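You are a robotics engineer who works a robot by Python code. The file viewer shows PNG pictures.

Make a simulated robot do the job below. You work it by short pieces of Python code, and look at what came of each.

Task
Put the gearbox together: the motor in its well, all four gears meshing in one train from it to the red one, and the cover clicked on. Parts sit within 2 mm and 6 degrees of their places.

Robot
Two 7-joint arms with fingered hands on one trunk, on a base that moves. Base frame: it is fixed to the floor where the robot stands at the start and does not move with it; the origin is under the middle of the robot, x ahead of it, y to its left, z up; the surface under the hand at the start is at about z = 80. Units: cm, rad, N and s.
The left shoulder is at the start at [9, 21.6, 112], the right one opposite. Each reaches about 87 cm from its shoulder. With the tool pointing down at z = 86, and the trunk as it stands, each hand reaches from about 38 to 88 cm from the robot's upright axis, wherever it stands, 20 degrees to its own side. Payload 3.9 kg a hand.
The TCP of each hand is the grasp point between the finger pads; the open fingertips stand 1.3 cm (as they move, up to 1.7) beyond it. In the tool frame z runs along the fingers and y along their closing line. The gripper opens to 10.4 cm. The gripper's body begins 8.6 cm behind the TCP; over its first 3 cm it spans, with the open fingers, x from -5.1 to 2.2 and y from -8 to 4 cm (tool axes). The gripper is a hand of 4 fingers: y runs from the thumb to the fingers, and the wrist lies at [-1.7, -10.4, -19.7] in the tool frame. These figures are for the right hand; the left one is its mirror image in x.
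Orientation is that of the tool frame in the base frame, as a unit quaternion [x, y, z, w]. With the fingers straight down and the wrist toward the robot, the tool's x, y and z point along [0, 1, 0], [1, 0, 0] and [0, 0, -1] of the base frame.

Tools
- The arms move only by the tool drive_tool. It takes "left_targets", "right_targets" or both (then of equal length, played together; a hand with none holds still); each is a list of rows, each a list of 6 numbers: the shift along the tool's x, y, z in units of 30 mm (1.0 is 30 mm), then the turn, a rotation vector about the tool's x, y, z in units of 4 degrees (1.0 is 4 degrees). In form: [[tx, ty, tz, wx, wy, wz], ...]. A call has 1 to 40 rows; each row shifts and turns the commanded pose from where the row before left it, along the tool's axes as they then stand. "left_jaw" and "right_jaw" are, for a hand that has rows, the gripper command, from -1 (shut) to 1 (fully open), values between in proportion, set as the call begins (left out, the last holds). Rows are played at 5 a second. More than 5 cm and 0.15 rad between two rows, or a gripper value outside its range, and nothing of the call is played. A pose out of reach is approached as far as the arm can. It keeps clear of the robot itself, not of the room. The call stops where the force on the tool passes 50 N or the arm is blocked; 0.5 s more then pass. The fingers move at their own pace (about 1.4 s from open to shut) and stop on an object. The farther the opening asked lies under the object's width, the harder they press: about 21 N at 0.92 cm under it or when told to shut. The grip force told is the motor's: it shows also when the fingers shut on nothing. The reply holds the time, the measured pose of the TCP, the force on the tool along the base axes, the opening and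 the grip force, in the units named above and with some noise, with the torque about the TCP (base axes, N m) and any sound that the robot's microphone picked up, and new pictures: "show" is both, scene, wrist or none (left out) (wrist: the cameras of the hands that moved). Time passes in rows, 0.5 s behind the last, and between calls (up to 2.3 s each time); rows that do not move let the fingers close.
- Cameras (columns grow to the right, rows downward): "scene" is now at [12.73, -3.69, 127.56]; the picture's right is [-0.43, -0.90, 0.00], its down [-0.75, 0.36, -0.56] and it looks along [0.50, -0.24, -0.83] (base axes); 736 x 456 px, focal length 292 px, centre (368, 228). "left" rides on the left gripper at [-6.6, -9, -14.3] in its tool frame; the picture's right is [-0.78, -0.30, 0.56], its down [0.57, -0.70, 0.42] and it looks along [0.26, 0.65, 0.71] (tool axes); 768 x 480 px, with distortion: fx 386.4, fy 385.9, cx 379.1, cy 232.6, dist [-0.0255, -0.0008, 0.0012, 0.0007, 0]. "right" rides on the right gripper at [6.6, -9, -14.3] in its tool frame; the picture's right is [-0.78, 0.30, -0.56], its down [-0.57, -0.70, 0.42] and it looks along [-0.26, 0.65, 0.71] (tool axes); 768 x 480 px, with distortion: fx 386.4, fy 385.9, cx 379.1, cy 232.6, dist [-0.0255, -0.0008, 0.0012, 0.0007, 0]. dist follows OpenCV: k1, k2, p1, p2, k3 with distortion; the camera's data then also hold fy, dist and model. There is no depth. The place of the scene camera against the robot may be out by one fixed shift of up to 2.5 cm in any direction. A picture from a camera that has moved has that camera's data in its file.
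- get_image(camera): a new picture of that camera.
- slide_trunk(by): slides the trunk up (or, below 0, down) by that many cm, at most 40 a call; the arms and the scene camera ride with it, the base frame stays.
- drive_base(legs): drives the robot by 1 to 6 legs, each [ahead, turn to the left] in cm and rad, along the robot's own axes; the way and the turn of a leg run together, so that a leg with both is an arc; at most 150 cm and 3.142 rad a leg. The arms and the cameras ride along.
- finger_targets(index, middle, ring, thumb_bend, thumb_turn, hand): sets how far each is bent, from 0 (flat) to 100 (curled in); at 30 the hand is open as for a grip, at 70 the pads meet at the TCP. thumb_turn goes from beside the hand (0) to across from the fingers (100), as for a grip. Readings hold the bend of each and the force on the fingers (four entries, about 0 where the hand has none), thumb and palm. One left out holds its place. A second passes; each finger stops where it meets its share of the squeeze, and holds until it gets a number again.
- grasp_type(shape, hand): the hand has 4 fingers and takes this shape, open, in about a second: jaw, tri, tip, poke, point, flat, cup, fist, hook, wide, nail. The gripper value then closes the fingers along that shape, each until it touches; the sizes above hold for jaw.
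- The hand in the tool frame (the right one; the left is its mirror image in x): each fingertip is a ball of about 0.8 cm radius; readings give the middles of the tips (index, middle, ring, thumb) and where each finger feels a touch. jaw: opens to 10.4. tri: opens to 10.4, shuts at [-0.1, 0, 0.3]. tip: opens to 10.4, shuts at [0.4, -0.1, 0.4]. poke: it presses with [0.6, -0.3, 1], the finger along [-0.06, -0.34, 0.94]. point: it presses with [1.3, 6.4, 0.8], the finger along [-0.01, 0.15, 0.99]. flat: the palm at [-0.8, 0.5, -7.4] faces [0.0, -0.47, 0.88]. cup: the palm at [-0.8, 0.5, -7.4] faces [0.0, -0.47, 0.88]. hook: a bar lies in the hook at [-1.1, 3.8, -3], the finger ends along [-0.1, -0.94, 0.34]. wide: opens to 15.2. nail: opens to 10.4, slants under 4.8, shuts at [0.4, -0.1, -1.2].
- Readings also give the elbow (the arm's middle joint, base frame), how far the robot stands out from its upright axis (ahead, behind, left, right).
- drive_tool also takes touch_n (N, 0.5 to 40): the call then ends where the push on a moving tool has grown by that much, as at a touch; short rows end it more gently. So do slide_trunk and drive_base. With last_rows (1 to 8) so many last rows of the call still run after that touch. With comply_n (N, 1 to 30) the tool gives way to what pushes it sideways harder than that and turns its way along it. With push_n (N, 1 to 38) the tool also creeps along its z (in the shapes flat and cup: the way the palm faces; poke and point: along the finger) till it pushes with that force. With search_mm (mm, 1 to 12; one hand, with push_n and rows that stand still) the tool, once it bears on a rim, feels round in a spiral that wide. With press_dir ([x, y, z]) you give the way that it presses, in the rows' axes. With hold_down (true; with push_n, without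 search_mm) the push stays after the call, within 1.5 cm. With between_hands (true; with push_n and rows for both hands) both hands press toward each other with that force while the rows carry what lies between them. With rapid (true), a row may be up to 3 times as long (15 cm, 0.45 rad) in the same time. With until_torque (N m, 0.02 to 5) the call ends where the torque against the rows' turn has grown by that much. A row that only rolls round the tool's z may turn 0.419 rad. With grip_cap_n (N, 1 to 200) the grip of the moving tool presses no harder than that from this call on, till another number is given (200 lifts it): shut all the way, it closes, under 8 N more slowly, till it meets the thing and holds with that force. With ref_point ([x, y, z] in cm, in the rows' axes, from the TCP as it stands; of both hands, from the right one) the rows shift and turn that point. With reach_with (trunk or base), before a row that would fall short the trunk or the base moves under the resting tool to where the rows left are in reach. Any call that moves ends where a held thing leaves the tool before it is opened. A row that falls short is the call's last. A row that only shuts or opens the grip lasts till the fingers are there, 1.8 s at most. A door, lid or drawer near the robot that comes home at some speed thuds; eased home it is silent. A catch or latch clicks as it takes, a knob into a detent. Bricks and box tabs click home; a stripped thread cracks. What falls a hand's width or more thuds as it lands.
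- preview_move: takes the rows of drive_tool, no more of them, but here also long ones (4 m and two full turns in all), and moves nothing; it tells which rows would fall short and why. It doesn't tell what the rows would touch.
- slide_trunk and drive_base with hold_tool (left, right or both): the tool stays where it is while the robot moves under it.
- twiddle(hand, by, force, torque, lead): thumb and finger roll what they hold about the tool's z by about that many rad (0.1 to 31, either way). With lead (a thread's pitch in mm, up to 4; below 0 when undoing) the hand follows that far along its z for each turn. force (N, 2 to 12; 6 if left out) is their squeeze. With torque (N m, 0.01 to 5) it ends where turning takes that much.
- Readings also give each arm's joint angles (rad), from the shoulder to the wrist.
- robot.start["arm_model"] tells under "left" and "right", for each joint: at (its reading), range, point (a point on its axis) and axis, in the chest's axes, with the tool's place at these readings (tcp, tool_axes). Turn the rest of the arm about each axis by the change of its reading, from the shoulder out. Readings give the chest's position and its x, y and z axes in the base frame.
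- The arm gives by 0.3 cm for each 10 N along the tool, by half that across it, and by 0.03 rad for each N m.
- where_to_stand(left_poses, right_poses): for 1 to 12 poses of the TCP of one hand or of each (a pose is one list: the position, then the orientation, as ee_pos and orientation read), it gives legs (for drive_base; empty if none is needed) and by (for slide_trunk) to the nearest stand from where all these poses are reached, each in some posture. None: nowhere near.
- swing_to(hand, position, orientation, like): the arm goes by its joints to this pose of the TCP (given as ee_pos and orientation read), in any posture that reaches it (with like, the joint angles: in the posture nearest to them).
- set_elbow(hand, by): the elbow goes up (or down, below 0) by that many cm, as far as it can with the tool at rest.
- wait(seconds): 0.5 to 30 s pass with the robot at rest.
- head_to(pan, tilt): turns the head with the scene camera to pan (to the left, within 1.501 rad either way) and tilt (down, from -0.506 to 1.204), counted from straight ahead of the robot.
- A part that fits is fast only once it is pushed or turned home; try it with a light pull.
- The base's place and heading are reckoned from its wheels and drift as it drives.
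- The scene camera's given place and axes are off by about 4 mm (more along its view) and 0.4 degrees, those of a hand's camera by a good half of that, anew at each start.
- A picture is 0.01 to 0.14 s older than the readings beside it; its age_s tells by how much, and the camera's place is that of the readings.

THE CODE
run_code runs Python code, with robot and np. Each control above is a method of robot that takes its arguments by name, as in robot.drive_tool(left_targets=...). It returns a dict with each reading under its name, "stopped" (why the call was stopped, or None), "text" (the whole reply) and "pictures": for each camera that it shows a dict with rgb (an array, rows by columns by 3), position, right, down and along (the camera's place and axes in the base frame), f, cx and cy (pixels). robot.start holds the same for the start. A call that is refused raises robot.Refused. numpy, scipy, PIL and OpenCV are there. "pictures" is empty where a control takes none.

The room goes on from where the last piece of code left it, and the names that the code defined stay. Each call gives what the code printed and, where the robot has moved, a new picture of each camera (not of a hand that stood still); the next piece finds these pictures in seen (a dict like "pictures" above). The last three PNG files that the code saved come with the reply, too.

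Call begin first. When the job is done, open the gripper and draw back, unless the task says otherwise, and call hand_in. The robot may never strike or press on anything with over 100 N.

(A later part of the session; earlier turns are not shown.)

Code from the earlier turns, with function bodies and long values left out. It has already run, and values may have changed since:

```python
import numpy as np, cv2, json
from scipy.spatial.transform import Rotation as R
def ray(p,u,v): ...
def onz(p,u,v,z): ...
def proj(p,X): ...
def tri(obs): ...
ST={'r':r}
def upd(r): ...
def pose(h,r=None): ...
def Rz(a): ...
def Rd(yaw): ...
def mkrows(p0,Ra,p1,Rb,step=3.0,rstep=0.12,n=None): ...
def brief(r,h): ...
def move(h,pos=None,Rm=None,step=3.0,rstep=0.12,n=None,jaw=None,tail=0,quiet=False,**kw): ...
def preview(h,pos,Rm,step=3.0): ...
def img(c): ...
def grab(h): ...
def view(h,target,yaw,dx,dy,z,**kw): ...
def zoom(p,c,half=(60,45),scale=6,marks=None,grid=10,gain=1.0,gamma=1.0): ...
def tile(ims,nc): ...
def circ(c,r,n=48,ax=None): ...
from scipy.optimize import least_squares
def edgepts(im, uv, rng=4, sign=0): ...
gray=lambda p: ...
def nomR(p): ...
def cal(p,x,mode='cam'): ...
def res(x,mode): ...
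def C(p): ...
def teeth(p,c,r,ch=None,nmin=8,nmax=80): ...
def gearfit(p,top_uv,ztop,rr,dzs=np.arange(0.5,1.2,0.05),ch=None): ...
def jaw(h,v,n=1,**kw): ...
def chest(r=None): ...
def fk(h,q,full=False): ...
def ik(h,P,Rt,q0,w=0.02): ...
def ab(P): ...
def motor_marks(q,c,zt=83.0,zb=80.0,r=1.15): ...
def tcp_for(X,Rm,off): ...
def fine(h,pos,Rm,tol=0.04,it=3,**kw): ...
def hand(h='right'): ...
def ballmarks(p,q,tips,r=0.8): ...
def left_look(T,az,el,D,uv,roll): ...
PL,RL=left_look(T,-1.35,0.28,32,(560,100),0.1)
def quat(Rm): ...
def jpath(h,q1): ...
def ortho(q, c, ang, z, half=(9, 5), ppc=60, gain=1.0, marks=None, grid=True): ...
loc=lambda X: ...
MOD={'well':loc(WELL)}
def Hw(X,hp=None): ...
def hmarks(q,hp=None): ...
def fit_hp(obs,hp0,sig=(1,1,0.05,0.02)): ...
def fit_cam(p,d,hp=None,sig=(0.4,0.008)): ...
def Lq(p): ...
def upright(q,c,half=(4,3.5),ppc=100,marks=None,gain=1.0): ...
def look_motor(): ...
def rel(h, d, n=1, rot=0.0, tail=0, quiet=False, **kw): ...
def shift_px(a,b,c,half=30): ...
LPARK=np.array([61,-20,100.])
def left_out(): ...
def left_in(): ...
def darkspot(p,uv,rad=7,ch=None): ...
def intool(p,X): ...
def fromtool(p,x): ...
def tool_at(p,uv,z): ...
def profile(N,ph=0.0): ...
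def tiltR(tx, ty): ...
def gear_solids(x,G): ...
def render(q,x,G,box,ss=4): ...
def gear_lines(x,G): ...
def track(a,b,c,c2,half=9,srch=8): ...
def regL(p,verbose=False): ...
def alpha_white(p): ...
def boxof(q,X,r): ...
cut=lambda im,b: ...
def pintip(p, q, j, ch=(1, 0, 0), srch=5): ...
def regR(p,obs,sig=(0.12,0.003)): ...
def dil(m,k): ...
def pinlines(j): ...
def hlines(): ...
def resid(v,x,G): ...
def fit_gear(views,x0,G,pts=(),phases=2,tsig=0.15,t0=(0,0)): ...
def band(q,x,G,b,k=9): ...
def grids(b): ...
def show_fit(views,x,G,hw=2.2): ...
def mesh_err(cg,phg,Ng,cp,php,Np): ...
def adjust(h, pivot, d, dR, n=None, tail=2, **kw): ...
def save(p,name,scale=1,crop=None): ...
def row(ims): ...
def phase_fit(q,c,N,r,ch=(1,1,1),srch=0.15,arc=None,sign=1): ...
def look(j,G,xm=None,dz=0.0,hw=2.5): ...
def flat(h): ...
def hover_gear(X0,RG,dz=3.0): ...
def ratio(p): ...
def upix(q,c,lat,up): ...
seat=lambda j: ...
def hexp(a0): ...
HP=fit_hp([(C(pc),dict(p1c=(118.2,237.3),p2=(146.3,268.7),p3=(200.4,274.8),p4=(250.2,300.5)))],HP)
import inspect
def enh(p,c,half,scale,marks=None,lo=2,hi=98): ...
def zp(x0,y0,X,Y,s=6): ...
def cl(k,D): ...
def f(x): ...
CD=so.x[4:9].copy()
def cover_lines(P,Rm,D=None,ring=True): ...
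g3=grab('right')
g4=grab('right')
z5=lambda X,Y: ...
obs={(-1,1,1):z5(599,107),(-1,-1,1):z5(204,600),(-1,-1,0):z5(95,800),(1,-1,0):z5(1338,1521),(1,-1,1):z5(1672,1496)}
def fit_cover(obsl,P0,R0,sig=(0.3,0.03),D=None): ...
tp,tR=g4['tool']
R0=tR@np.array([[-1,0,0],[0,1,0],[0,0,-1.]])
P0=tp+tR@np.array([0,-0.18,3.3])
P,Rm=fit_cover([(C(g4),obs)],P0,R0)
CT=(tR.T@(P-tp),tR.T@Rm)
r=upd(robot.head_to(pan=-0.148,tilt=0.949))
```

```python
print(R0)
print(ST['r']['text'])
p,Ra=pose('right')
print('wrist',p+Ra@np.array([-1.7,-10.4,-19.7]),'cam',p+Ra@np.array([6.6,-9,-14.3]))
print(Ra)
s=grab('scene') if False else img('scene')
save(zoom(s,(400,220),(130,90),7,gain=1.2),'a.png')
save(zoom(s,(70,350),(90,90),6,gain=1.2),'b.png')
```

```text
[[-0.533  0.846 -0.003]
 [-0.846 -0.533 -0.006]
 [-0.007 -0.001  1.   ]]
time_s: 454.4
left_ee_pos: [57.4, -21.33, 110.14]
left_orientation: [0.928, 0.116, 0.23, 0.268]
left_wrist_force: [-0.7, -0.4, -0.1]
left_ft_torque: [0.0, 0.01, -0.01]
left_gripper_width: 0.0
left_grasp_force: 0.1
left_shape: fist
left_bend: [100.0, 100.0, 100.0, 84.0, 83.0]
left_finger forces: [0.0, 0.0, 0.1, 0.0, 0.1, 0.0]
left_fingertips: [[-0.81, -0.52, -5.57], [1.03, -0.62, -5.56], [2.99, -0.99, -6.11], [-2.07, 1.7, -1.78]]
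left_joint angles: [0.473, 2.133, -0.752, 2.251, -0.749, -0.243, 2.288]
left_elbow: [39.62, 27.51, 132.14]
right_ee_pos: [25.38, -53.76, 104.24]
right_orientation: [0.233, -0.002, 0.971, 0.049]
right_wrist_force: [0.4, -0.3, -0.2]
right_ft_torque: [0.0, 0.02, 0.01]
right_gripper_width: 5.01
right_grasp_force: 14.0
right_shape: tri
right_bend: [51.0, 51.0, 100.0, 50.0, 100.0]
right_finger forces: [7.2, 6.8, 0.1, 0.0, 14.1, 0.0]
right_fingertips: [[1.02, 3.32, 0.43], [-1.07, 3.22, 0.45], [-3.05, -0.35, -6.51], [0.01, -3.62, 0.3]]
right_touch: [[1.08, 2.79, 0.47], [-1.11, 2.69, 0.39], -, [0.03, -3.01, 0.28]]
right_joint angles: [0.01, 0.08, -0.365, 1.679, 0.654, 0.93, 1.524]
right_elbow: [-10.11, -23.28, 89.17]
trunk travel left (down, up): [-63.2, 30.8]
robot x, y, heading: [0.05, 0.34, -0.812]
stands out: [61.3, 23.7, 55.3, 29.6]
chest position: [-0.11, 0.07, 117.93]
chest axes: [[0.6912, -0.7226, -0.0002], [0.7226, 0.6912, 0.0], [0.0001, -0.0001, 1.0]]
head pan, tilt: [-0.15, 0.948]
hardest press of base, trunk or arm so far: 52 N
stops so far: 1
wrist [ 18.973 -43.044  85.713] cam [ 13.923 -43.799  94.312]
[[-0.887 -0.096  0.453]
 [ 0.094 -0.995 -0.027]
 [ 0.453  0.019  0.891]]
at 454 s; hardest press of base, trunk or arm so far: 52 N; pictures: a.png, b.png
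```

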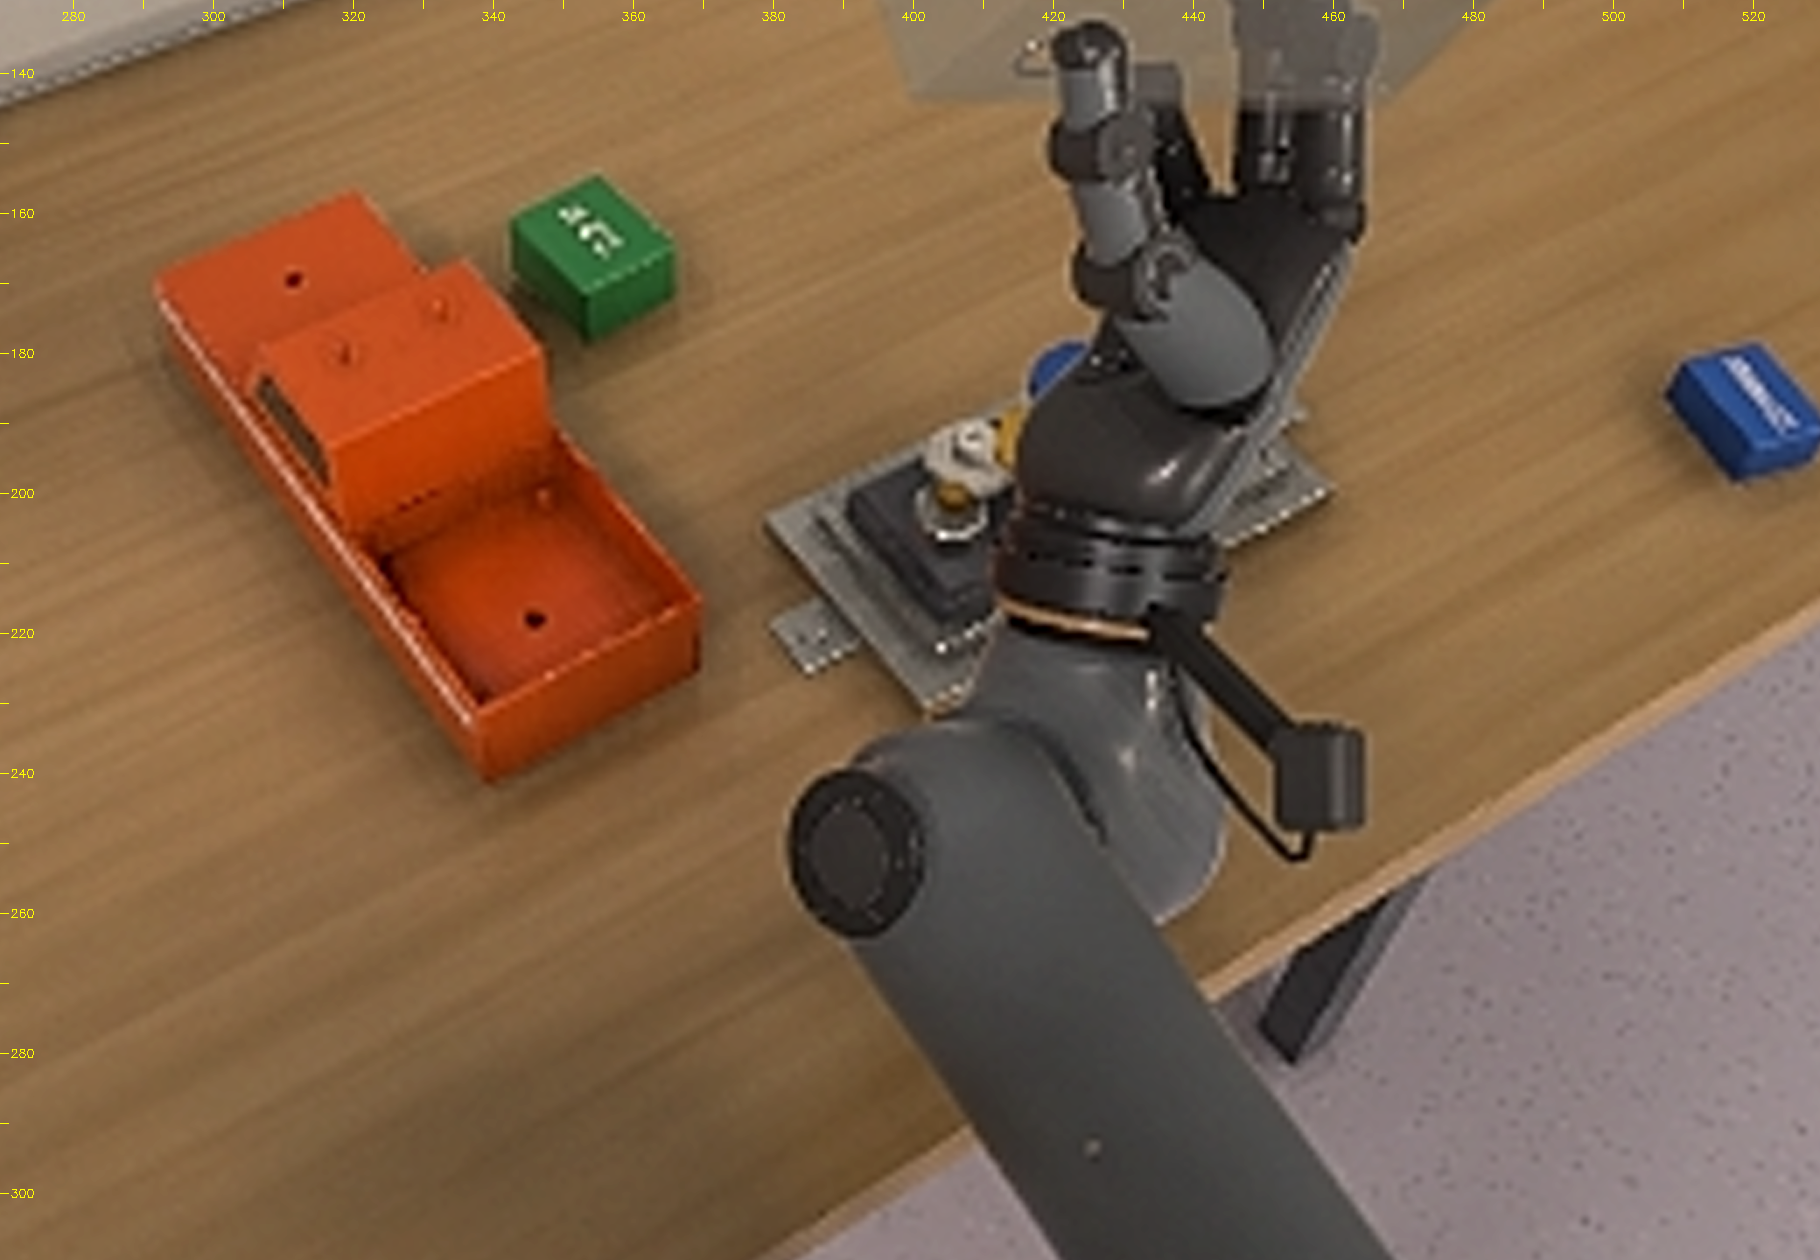

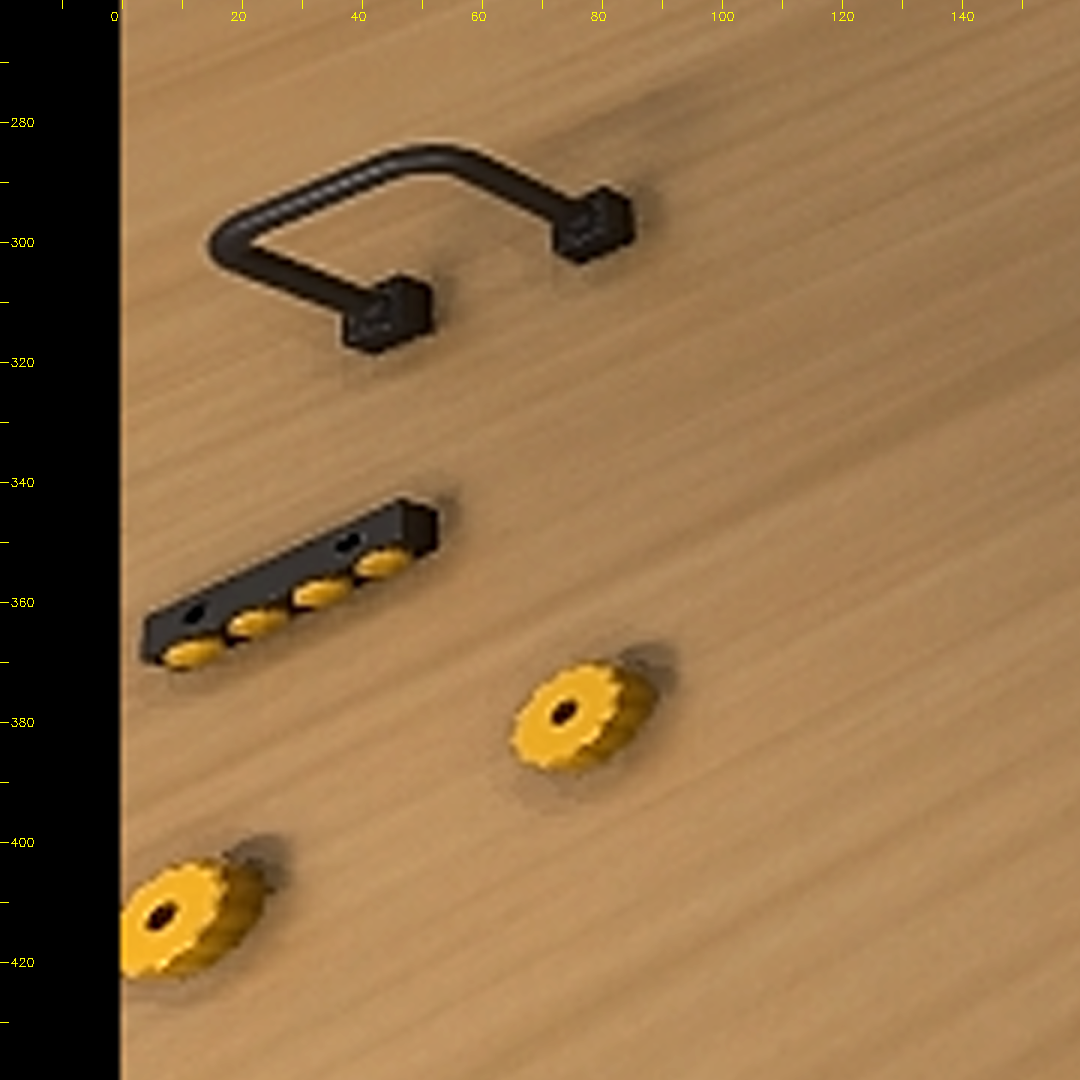

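```python
R0=np.array([[0,1,0],[1,0,0],[0,0,-1.]])
def Rd(yaw): return Rz(yaw)@np.array([[0,1,0],[1,0,0],[0,0,-1.]])
print(Rd(-0.553), quat(Rd(-0.553)))
r=upd(robot.slide_trunk(by=25))
print(r['stopped'],r['right_ee_pos'],r['right_elbow'],r['chest position'],r['right_wrist_force'])
s=img('scene')
c=proj(s,HP[:3]);print(c)
save(zoom(s,c,(100,70),9,gain=1.2),'a.png')
```

```text
[[ 0.525  0.851  0.   ]
 [ 0.851 -0.525  0.   ]
 [ 0.     0.    -1.   ]] [0.8732818693210437, 0.48721532890000857, 0.0, 0.0]
None [25.34, -53.77, 129.01] [-10.34, -23.62, 113.81] [-0.02, -0.09, 142.83] [-0.2, 0.5, 0.1]
[406.724 247.419]
at 458 s; hardest press of base, trunk or arm so far: 52 N; pictures: scene, right, left, a.png
```

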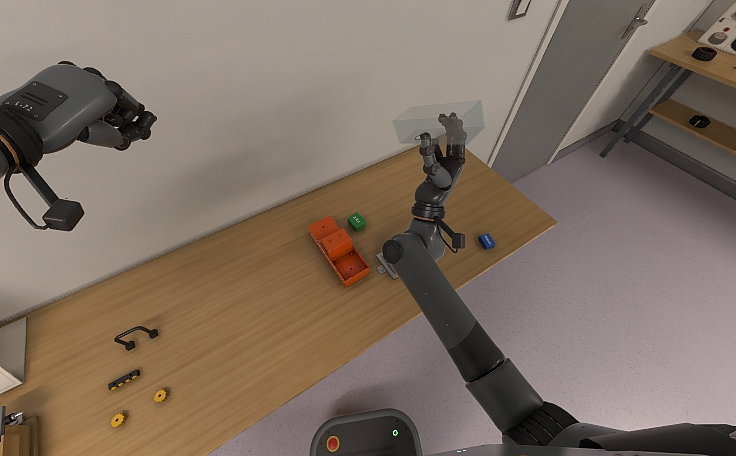

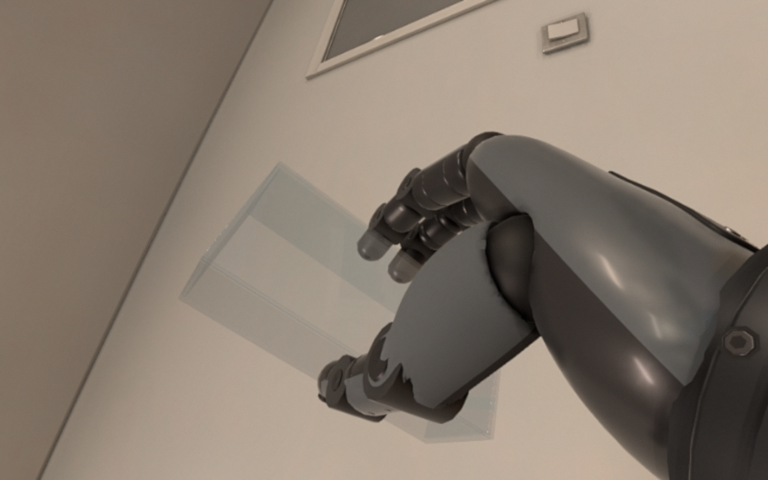

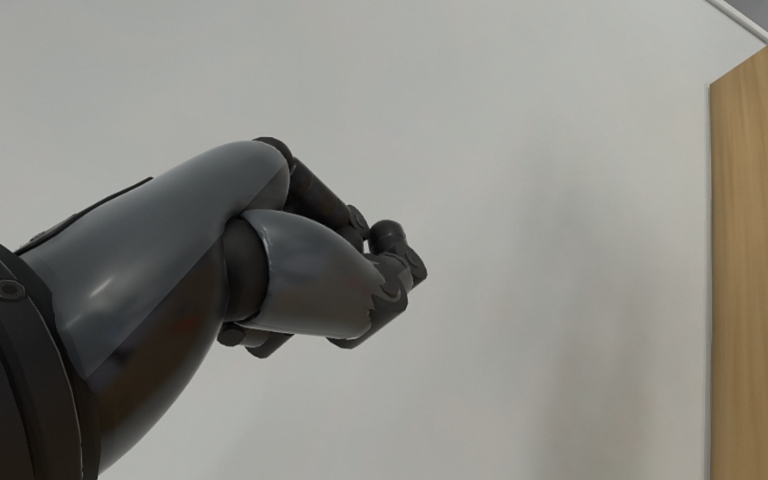

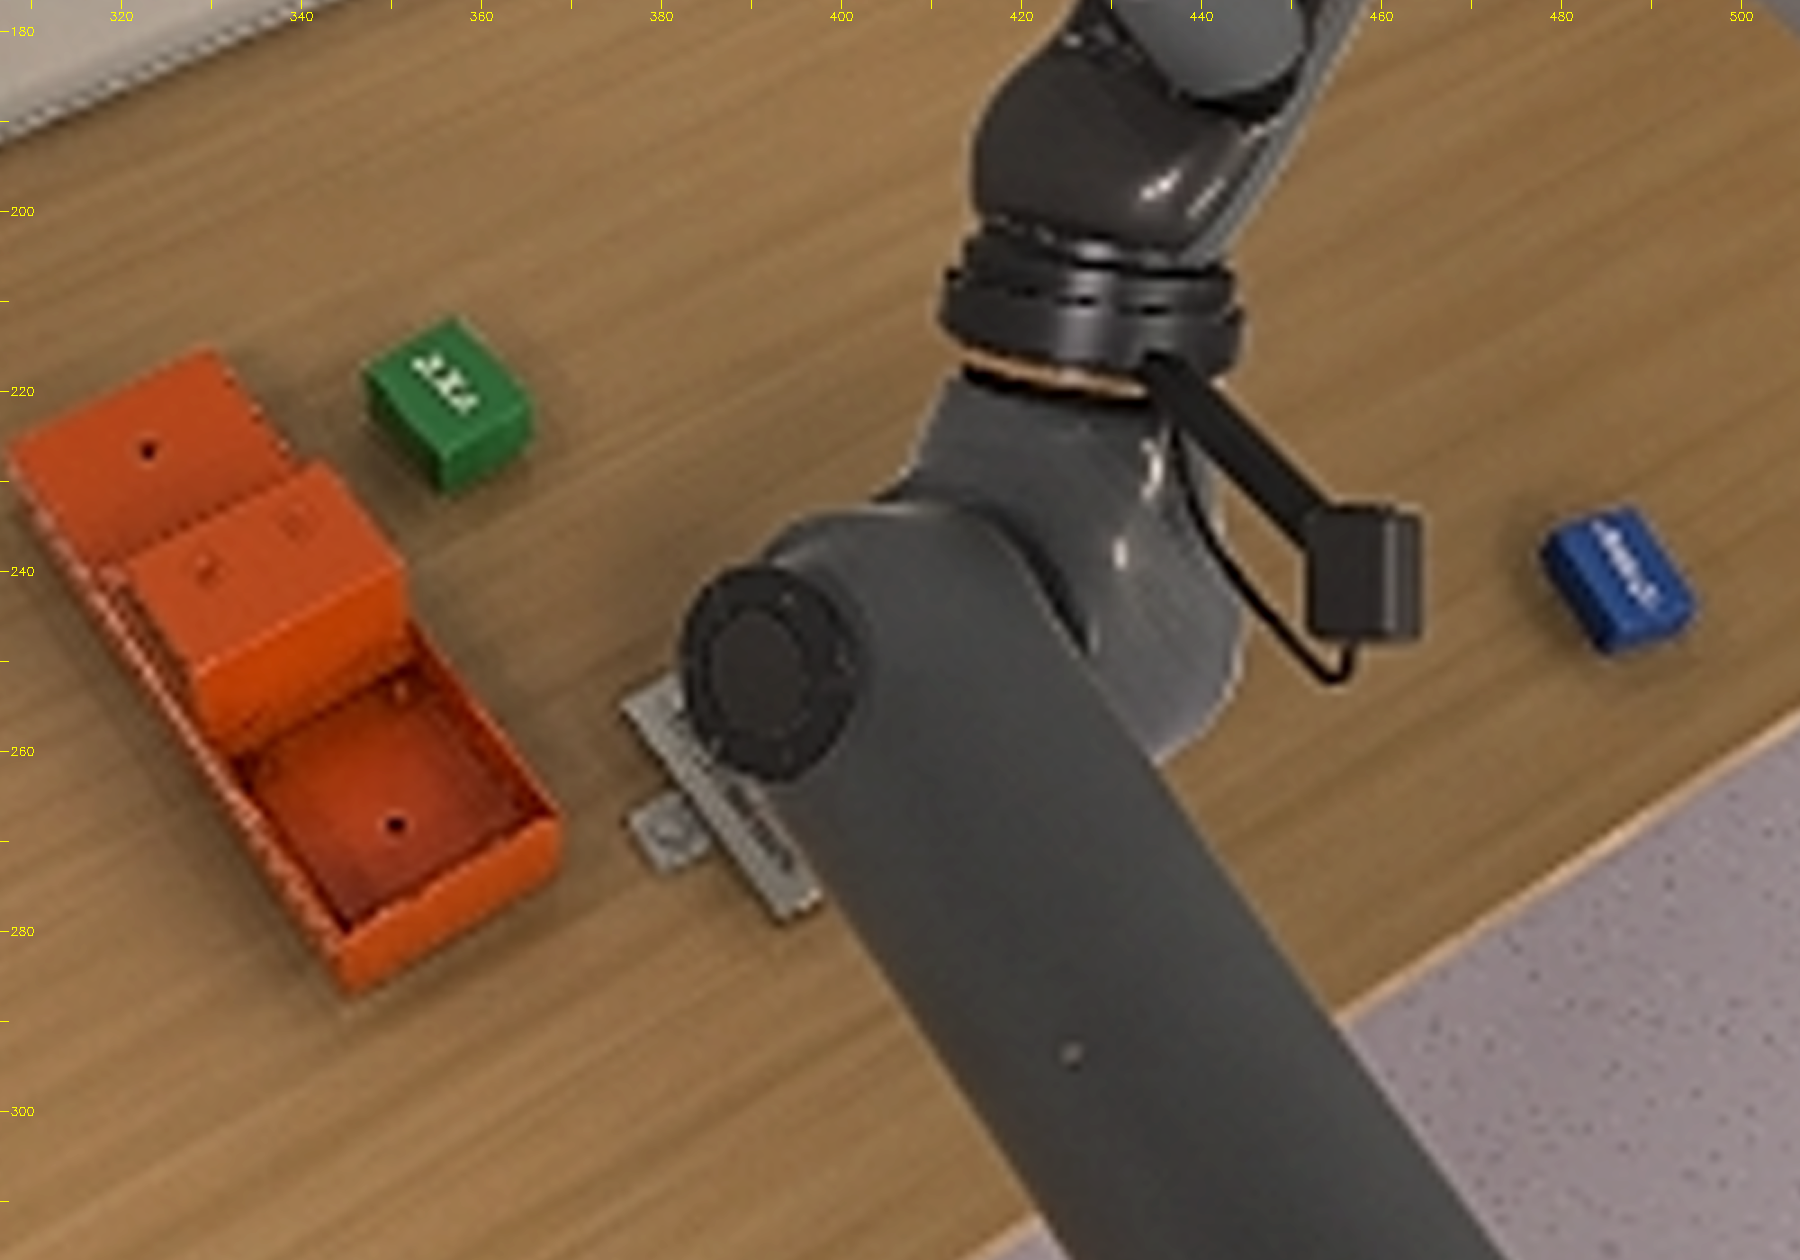

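```python
import types,dis
used={}
def names(co):
    out={i.argval for i in dis.get_instructions(co) if i.opname=='LOAD_GLOBAL'}
    for k in co.co_consts:
        if isinstance(k,types.CodeType): out|=names(k)
    return out
G_=dict(globals())
for n_,fn in G_.items():
    if isinstance(fn,types.FunctionType) and fn.__globals__ is globals():
        for g in names(fn.__code__):
            if g in G_ and not isinstance(G_[g],types.ModuleType): used.setdefault(g,[]).append(n_)
for g in ('f','P','Rm','p','c','obs','so','cl','z5','OB','s','tp','tR','CT','CD','zp','enh','r','a','ps','R0','P0','CV','yaw','v','nm','uv','Ra'):
    if g in used: print(g,used[g])
q0=np.array(ST['r']['right_joint angles']);like=np.array([1.038,1.396,-1.379,1.95,0.916,-0.677,0.901])
TGT=np.array([27,-55,127.])
q1,e=ik('right',TGT,Rd(-0.4),like);print(q1,e)
for t in np.linspace(0,1,9):
    Pq,Rq,pts=fk('right',q0+(q1-q0)*t,True);print(round(t,2),Pq.round(1),Rq[:,2].round(2),'elbow',pts[3].round(0),'wrist',pts[5].round(0),'a',ab(Pq)[0].round(0))
```

```text
cl ['f', 'cover_lines', 'fit_cover']
OB ['f']
CD ['cover_lines', 'fit_cover']
zp ['z5']
[ 1.266  1.459 -1.235  2.143  1.259 -0.907  0.718] 1.5517005988528715e-05
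0.0 [ 25.4 -53.8 129.3] [ 0.45 -0.03  0.89] elbow [-10. -24. 114.] wrist [ 19. -43. 111.] a 45.0
0.12 [ 33.6 -50.8 134.4] [0.61 0.21 0.77] elbow [-10. -30. 115.] wrist [ 22. -45. 116.] a 51.0
0.25 [ 39.9 -46.2 137. ] [0.71 0.46 0.54] elbow [-10. -36. 118.] wrist [ 24. -46. 122.] a 55.0
0.38 [ 43.8 -41.8 136.7] [0.75 0.63 0.21] elbow [-10. -41. 122.] wrist [ 25. -47. 127.] a 57.0
0.5 [ 45.3 -39.4 134.1] [ 0.71  0.68 -0.16] elbow [-10. -46. 127.] wrist [ 25. -47. 131.] a 57.0
0.62 [ 44.2 -40.1 130.5] [ 0.61  0.6  -0.51] elbow [-11. -49. 133.] wrist [ 24. -48. 135.] a 57.0
0.75 [ 40.7 -43.7 127.5] [ 0.45  0.42 -0.79] elbow [-13. -50. 139.] wrist [ 22. -50. 139.] a 55.0
0.88 [ 34.9 -49.3 126.2] [ 0.24  0.19 -0.95] elbow [-15. -50. 144.] wrist [ 20. -51. 143.] a 52.0
1.0 [ 27. -55. 127.] [ 0. -0. -1.] elbow [-18. -49. 149.] wrist [ 17. -52. 147.] a 47.0
at 458 s; hardest press of base, trunk or arm so far: 52 N; pictures: none, as the robot has not moved
```

```python
pL,RLn=pose('left')
r=move('left',pL+[2,12,0],RLn)
if not r['stopped']:
    r=upd(robot.swing_to(hand='right',position=list(TGT),orientation=list(quat(Rd(-0.4))),like=[float(x) for x in q1]))
    brief(r,'right');print(r['right_joint angles'],r['right_elbow'],r['right_touch'],r['chest position'])
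```

```text
t=461.5 left pos=[ 59.29  -9.39 135.22] yaw=-1.463 z=[ 0.489 -0.447 -0.749] F=[0.1, -0.5, -0.2] w=0.0 g=0.0 stop=None
    ["left joints allow a turn about the tool's z of: [4.538, -0.524]", 'hardest press of base, trunk or arm so far: 52 N', 'stops so far: 1']
t=466.2 right pos=[ 26.99 -54.97 127.07] yaw=-0.399 z=[-0.001  0.004 -1.   ] F=[0.2, 0.6, -0.1] w=5.0 g=14.0 stop=None
    ['hardest press of base, trunk or arm so far: 52 N', 'stops so far: 1']
[1.216, 1.445, -1.18, 2.136, 1.257, -0.927, 0.705] [-18.39, -49.34, 147.89] [[0.92, 2.73, 0.4], [-1.07, 2.72, 0.36], None, [-0.07, -3.06, 0.38]] [-0.1, -0.1, 142.94]
at 466 s; hardest press of base, trunk or arm so far: 52 N; pictures: scene, right, left
```

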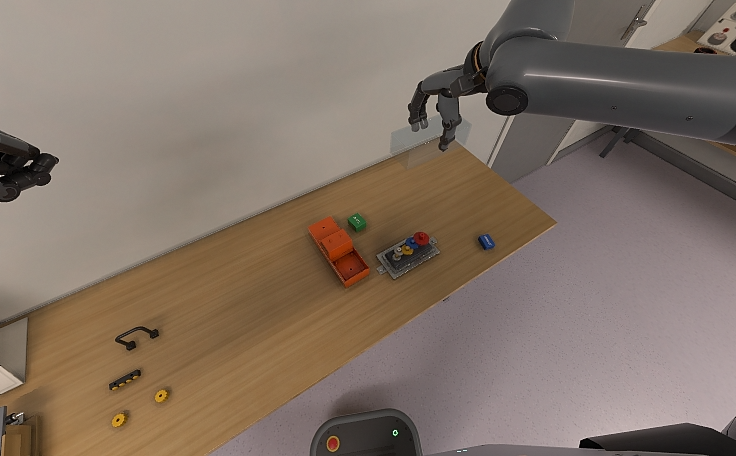

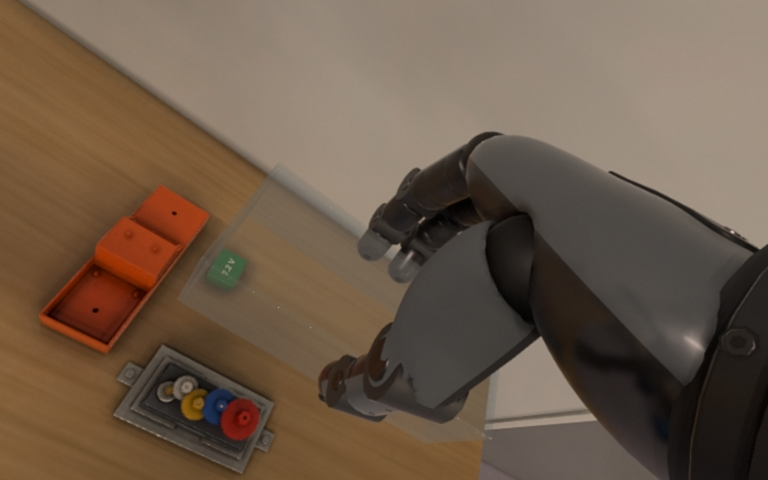

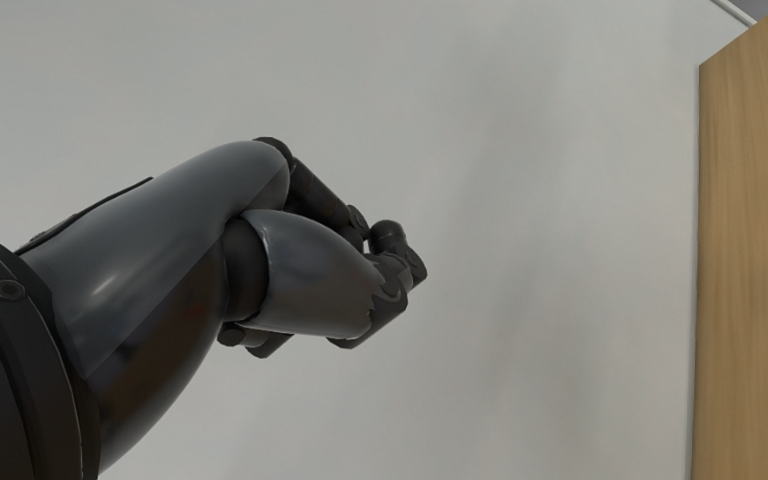

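```python
r=upd(robot.slide_trunk(by=-25,touch_n=8))
print(r['stopped'],r['right_ee_pos'],r['chest position'])
h1=view('right',HP,-0.4,9,-4.5,98)
h2=view('right',HP,-0.4,11,7,97)
for nm,v in (('a',h1),('b',h2)):
    c=proj(C(v),Hw([0,0,2]));print(c)
    save(zoom(v,c,(160,120),6,[proj(C(v),l) for l in hlines()],gain=1.4),nm+'.png')
```

```text
None [27.08, -55.07, 102.1] [-0.06, -0.01, 118.26]
t=484.7 right pos=[ 26.79 -67.38  97.74] yaw=-0.401 z=[ 0.  0. -1.] F=[0.2, -0.5, -0.4] w=4.97 g=14.6 stop=None
    ["right joints allow a turn about the tool's z of: [2.618, -1.396]", 'hardest press of base, trunk or arm so far: 52 N', 'stops so far: 1']
t=486.6 right pos=[ 15.87 -64.7   97.13] yaw=-0.401 z=[ 0.  0. -1.] F=[0.9, -0.5, -1.1] w=4.97 g=14.4 stop=None
    ["right joints allow a turn about the tool's z of: [2.618, -3.142]", 'hardest press of base, trunk or arm so far: 52 N', 'stops so far: 1']
[100.033 347.077]
[193.124 196.722]
at 487 s; hardest press of base, trunk or arm so far: 52 N; pictures: scene, right, left, a.png, b.png
```

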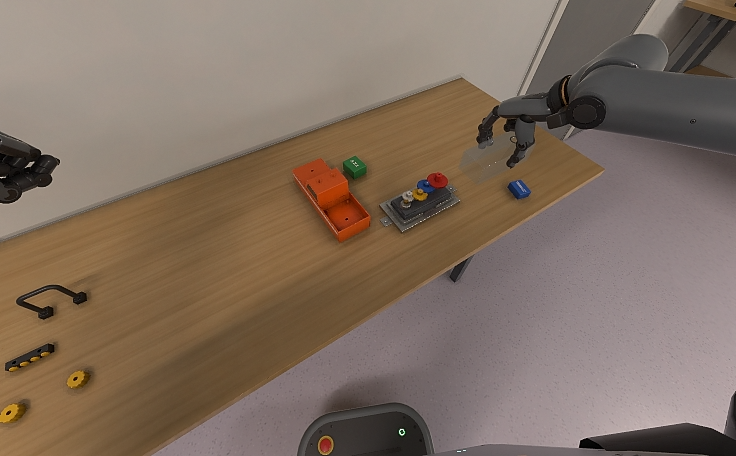

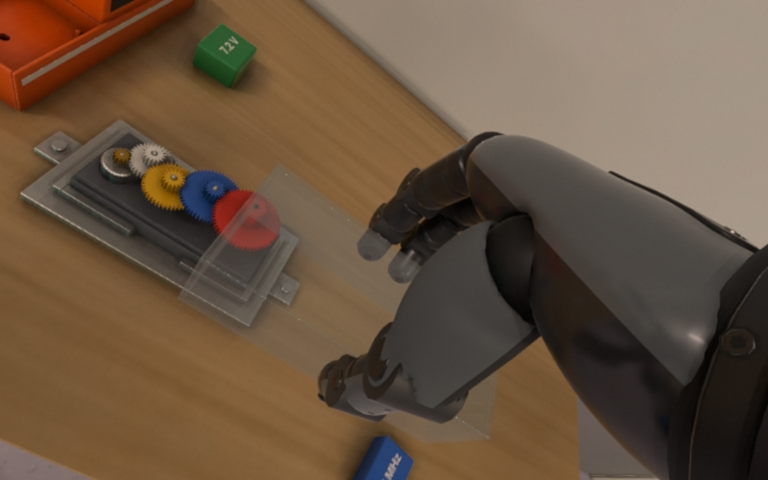

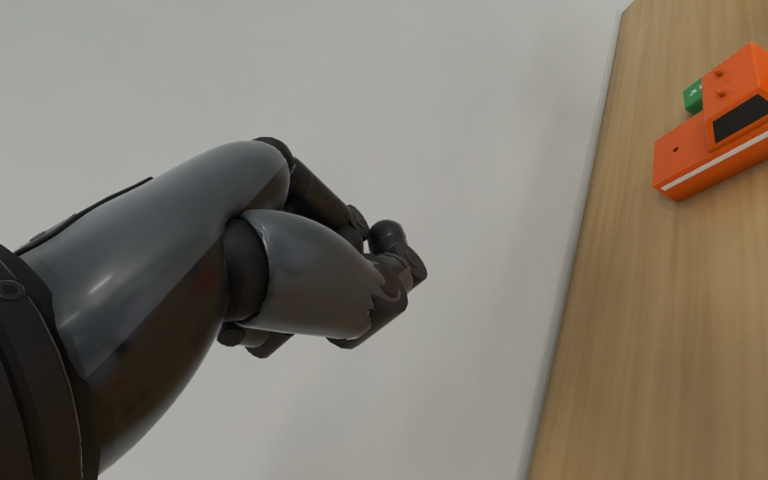

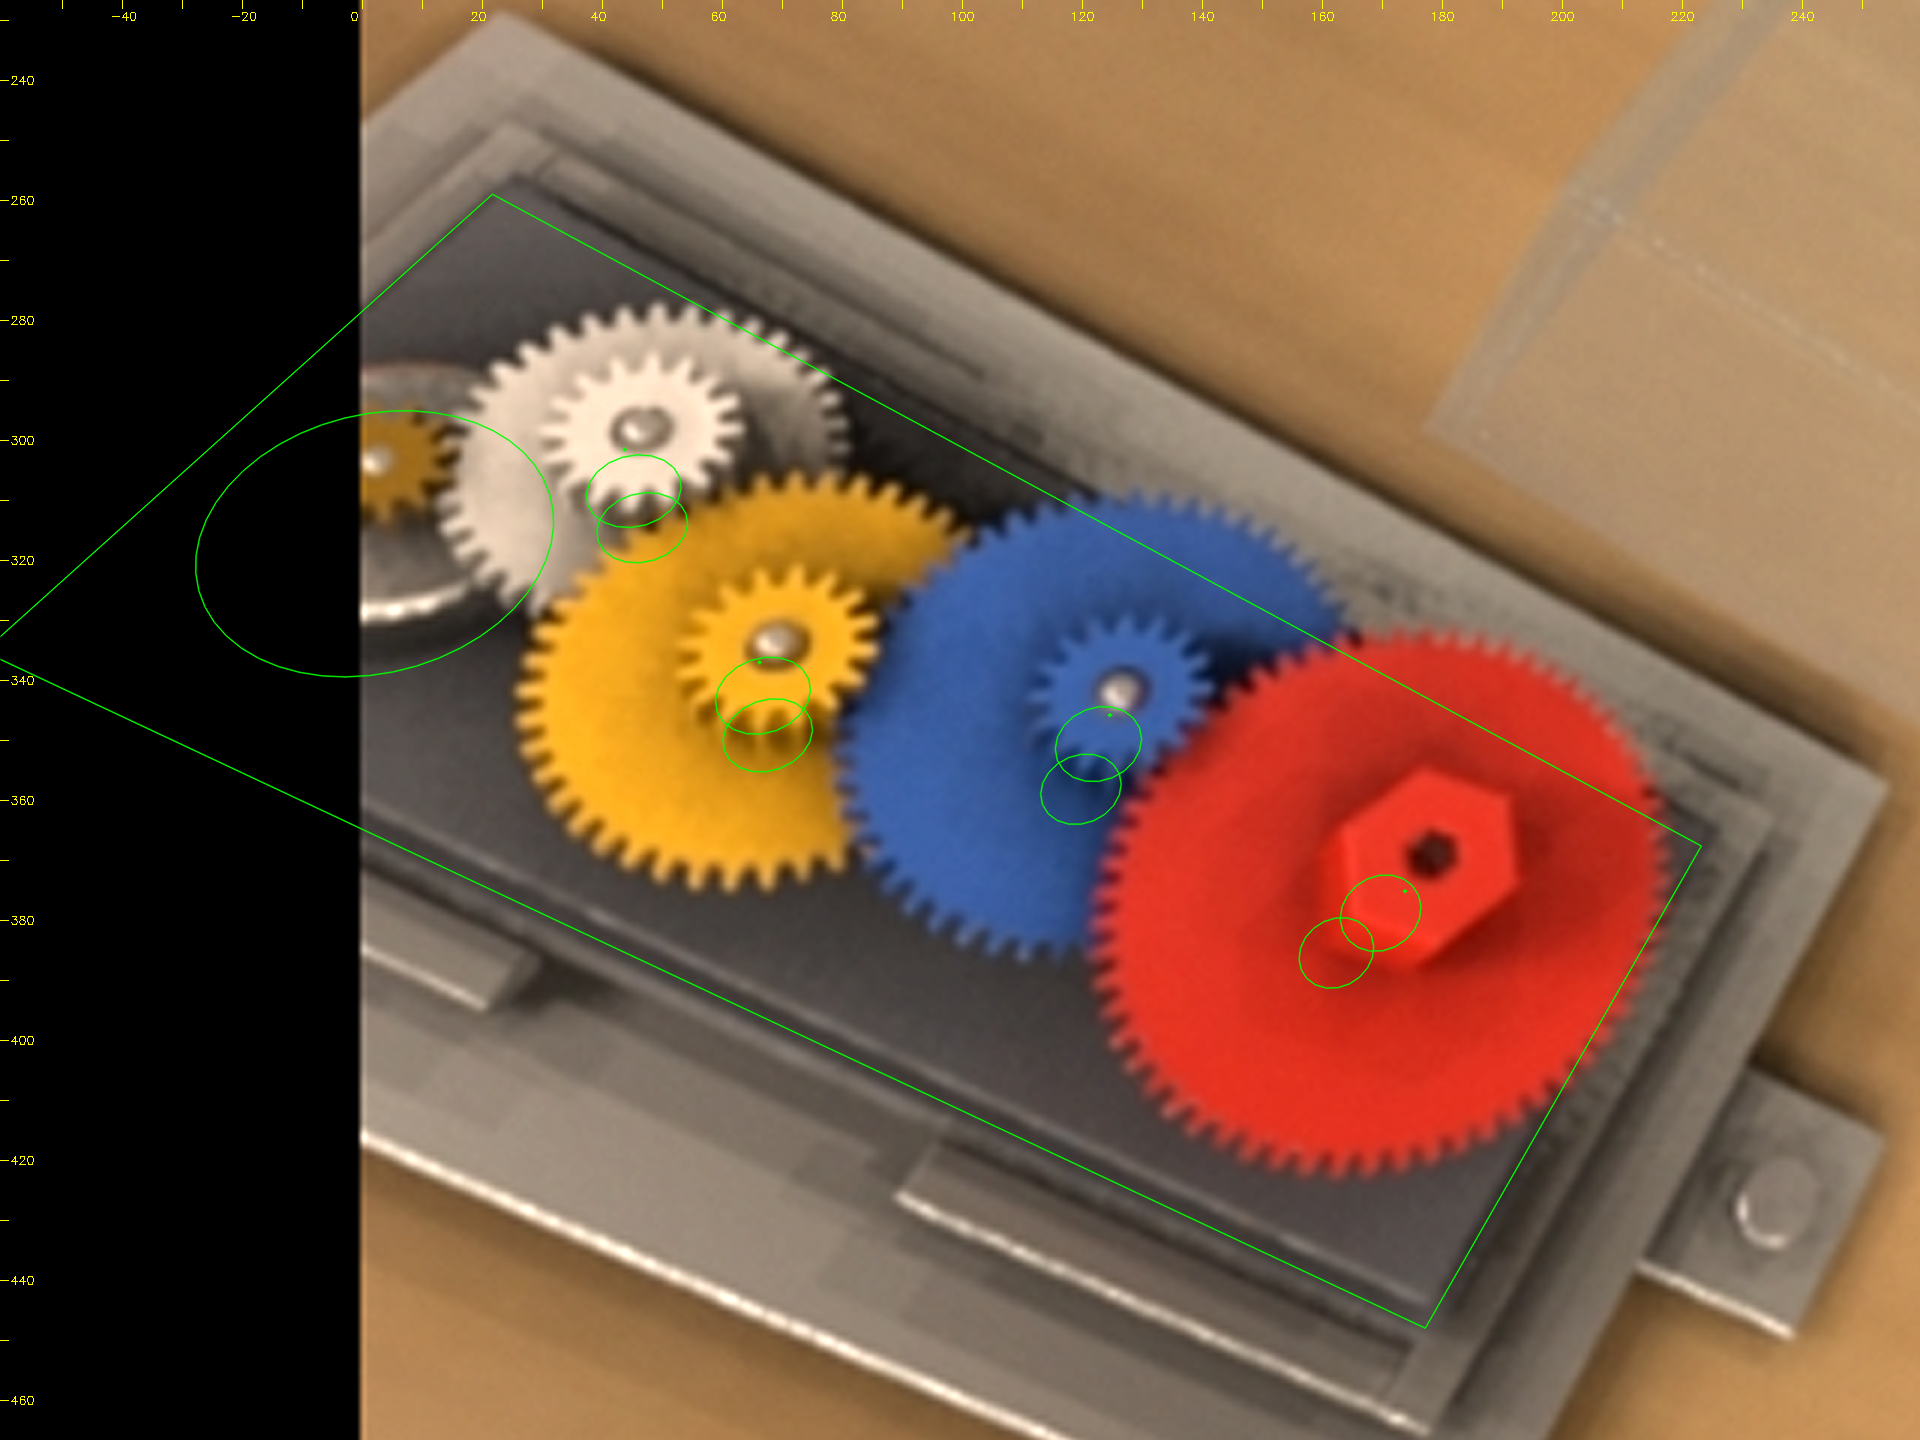

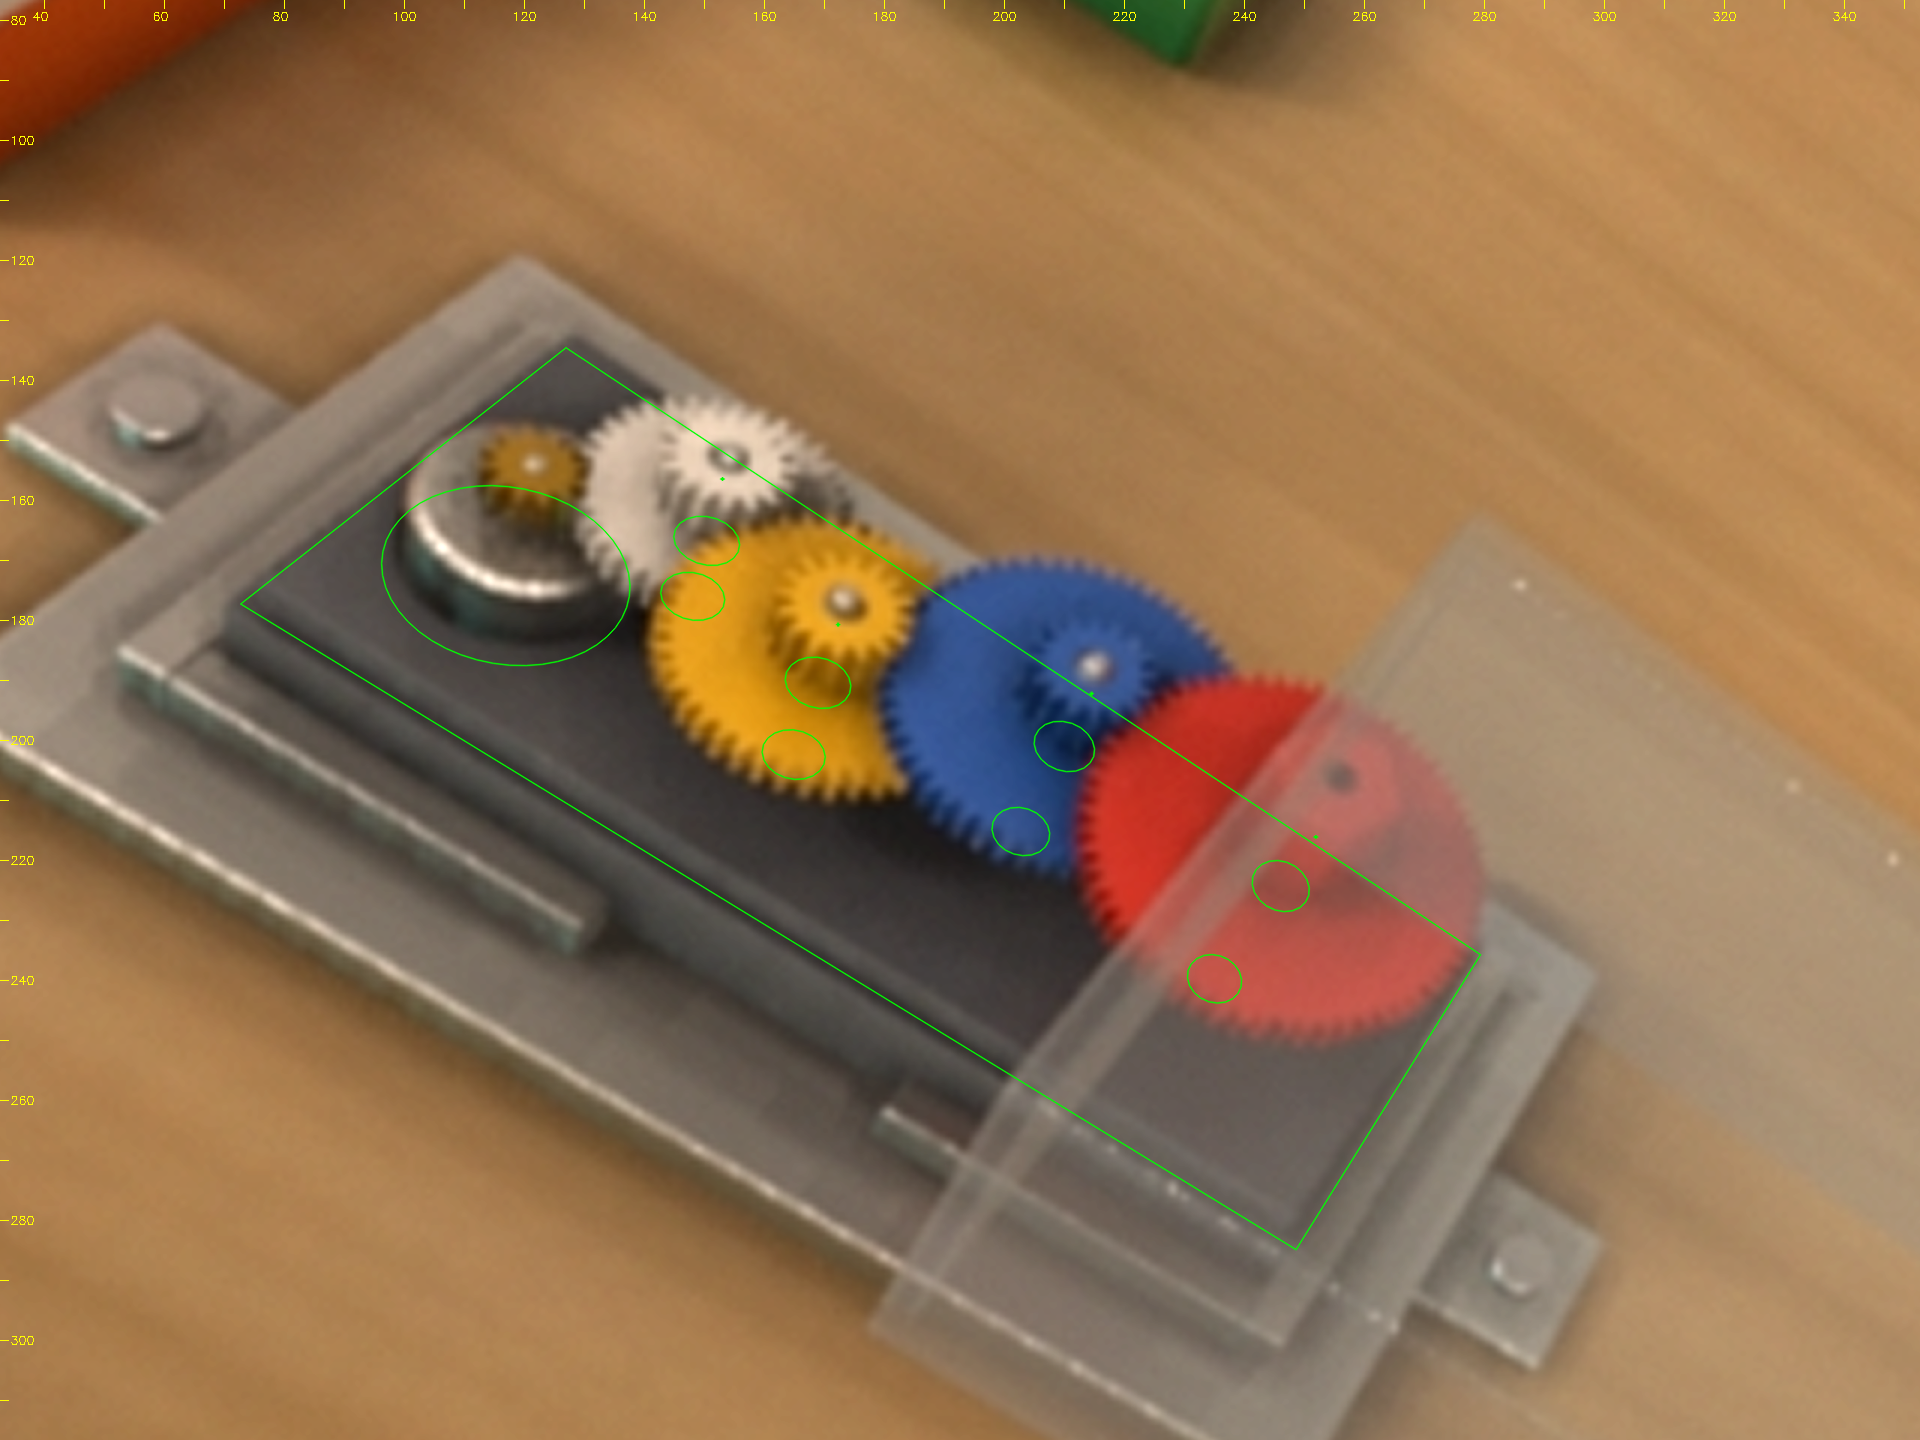

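```python
MOD['hub']=np.array([4.116,0.026,4.98]);MOD['p1t']=np.array([MOD['p1c'][0],MOD['p1c'][1],MOD['p1c'][2]])
print({k:MOD[k] for k in ('cA','cB','cC','cD','p1','p1c')})
def corner(su,sv): return [k for k in('cA','cB','cC','cD') if MOD[k][0]*su>0 and MOD[k][1]*sv>0][0]
za=lambda X,Y:zp(-60,227,X,Y);zb=lambda X,Y:zp(33,77,X,Y)
HPold=HP.copy()
HP=fit_hp([(C(h1),{'p1c':za(642,427),'p2':za(778,644),'p3':za(1122,691),'hub':za(1432,853),corner(1,-1):za(1433,1305),corner(1,1):za(1718,828),corner(-1,1):za(515,177)}),
           (C(h2),{'p1c':zb(729,457),'p2':zb(845,601),'p3':zb(1095,666),'hub':zb(1340,776),corner(-1,-1):zb(252,585),corner(-1,1):zb(573,337)})],HP)
print(HP-HPold)
PL=PL+np.r_[(HP-HPold)[:2],0]
r=move('left',LPARK,RL)
print(r['left_joint angles'],r['left_elbow'])
```

```text
{'cA': array([-6.865,  2.625,  0.   ]), 'cB': array([6.865, 2.625, 0.   ]), 'cC': array([ 6.865, -2.625,  0.   ]), 'cD': array([-6.865, -2.625,  0.   ]), 'p1': array([-3.669,  0.608,  2.573]), 'p1c': array([-3.682,  0.641,  2.573])}
hp [ 26.578 -57.337  83.347  -1.952] rms 0.85
[ 0.21  -0.043  0.064 -0.002]
t=487.8 left pos=[ 60.02 -13.85 105.57] yaw=-1.451 z=[ 0.493 -0.438 -0.752] F=[0.9, -0.8, -0.2] w=0.0 g=0.1 stop=None
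    ['left hand out of reach, approached as far as the arm can: row 3 (row 3: joint 3 at its end (1 is at the shoulder); short by 2.5 cm and 0.0 rad)', "left joints allow a turn about the tool's z of: [5.061, -0.873]", 'hardest press of base, trunk or arm so far: 52 N', 'stops so far: 1']
[2.159, 2.389, -2.58, 2.236, -0.731, -0.003, 1.684] [34.38, 34.21, 119.96]
at 488 s; hardest press of base, trunk or arm so far: 52 N; pictures: scene, left
```

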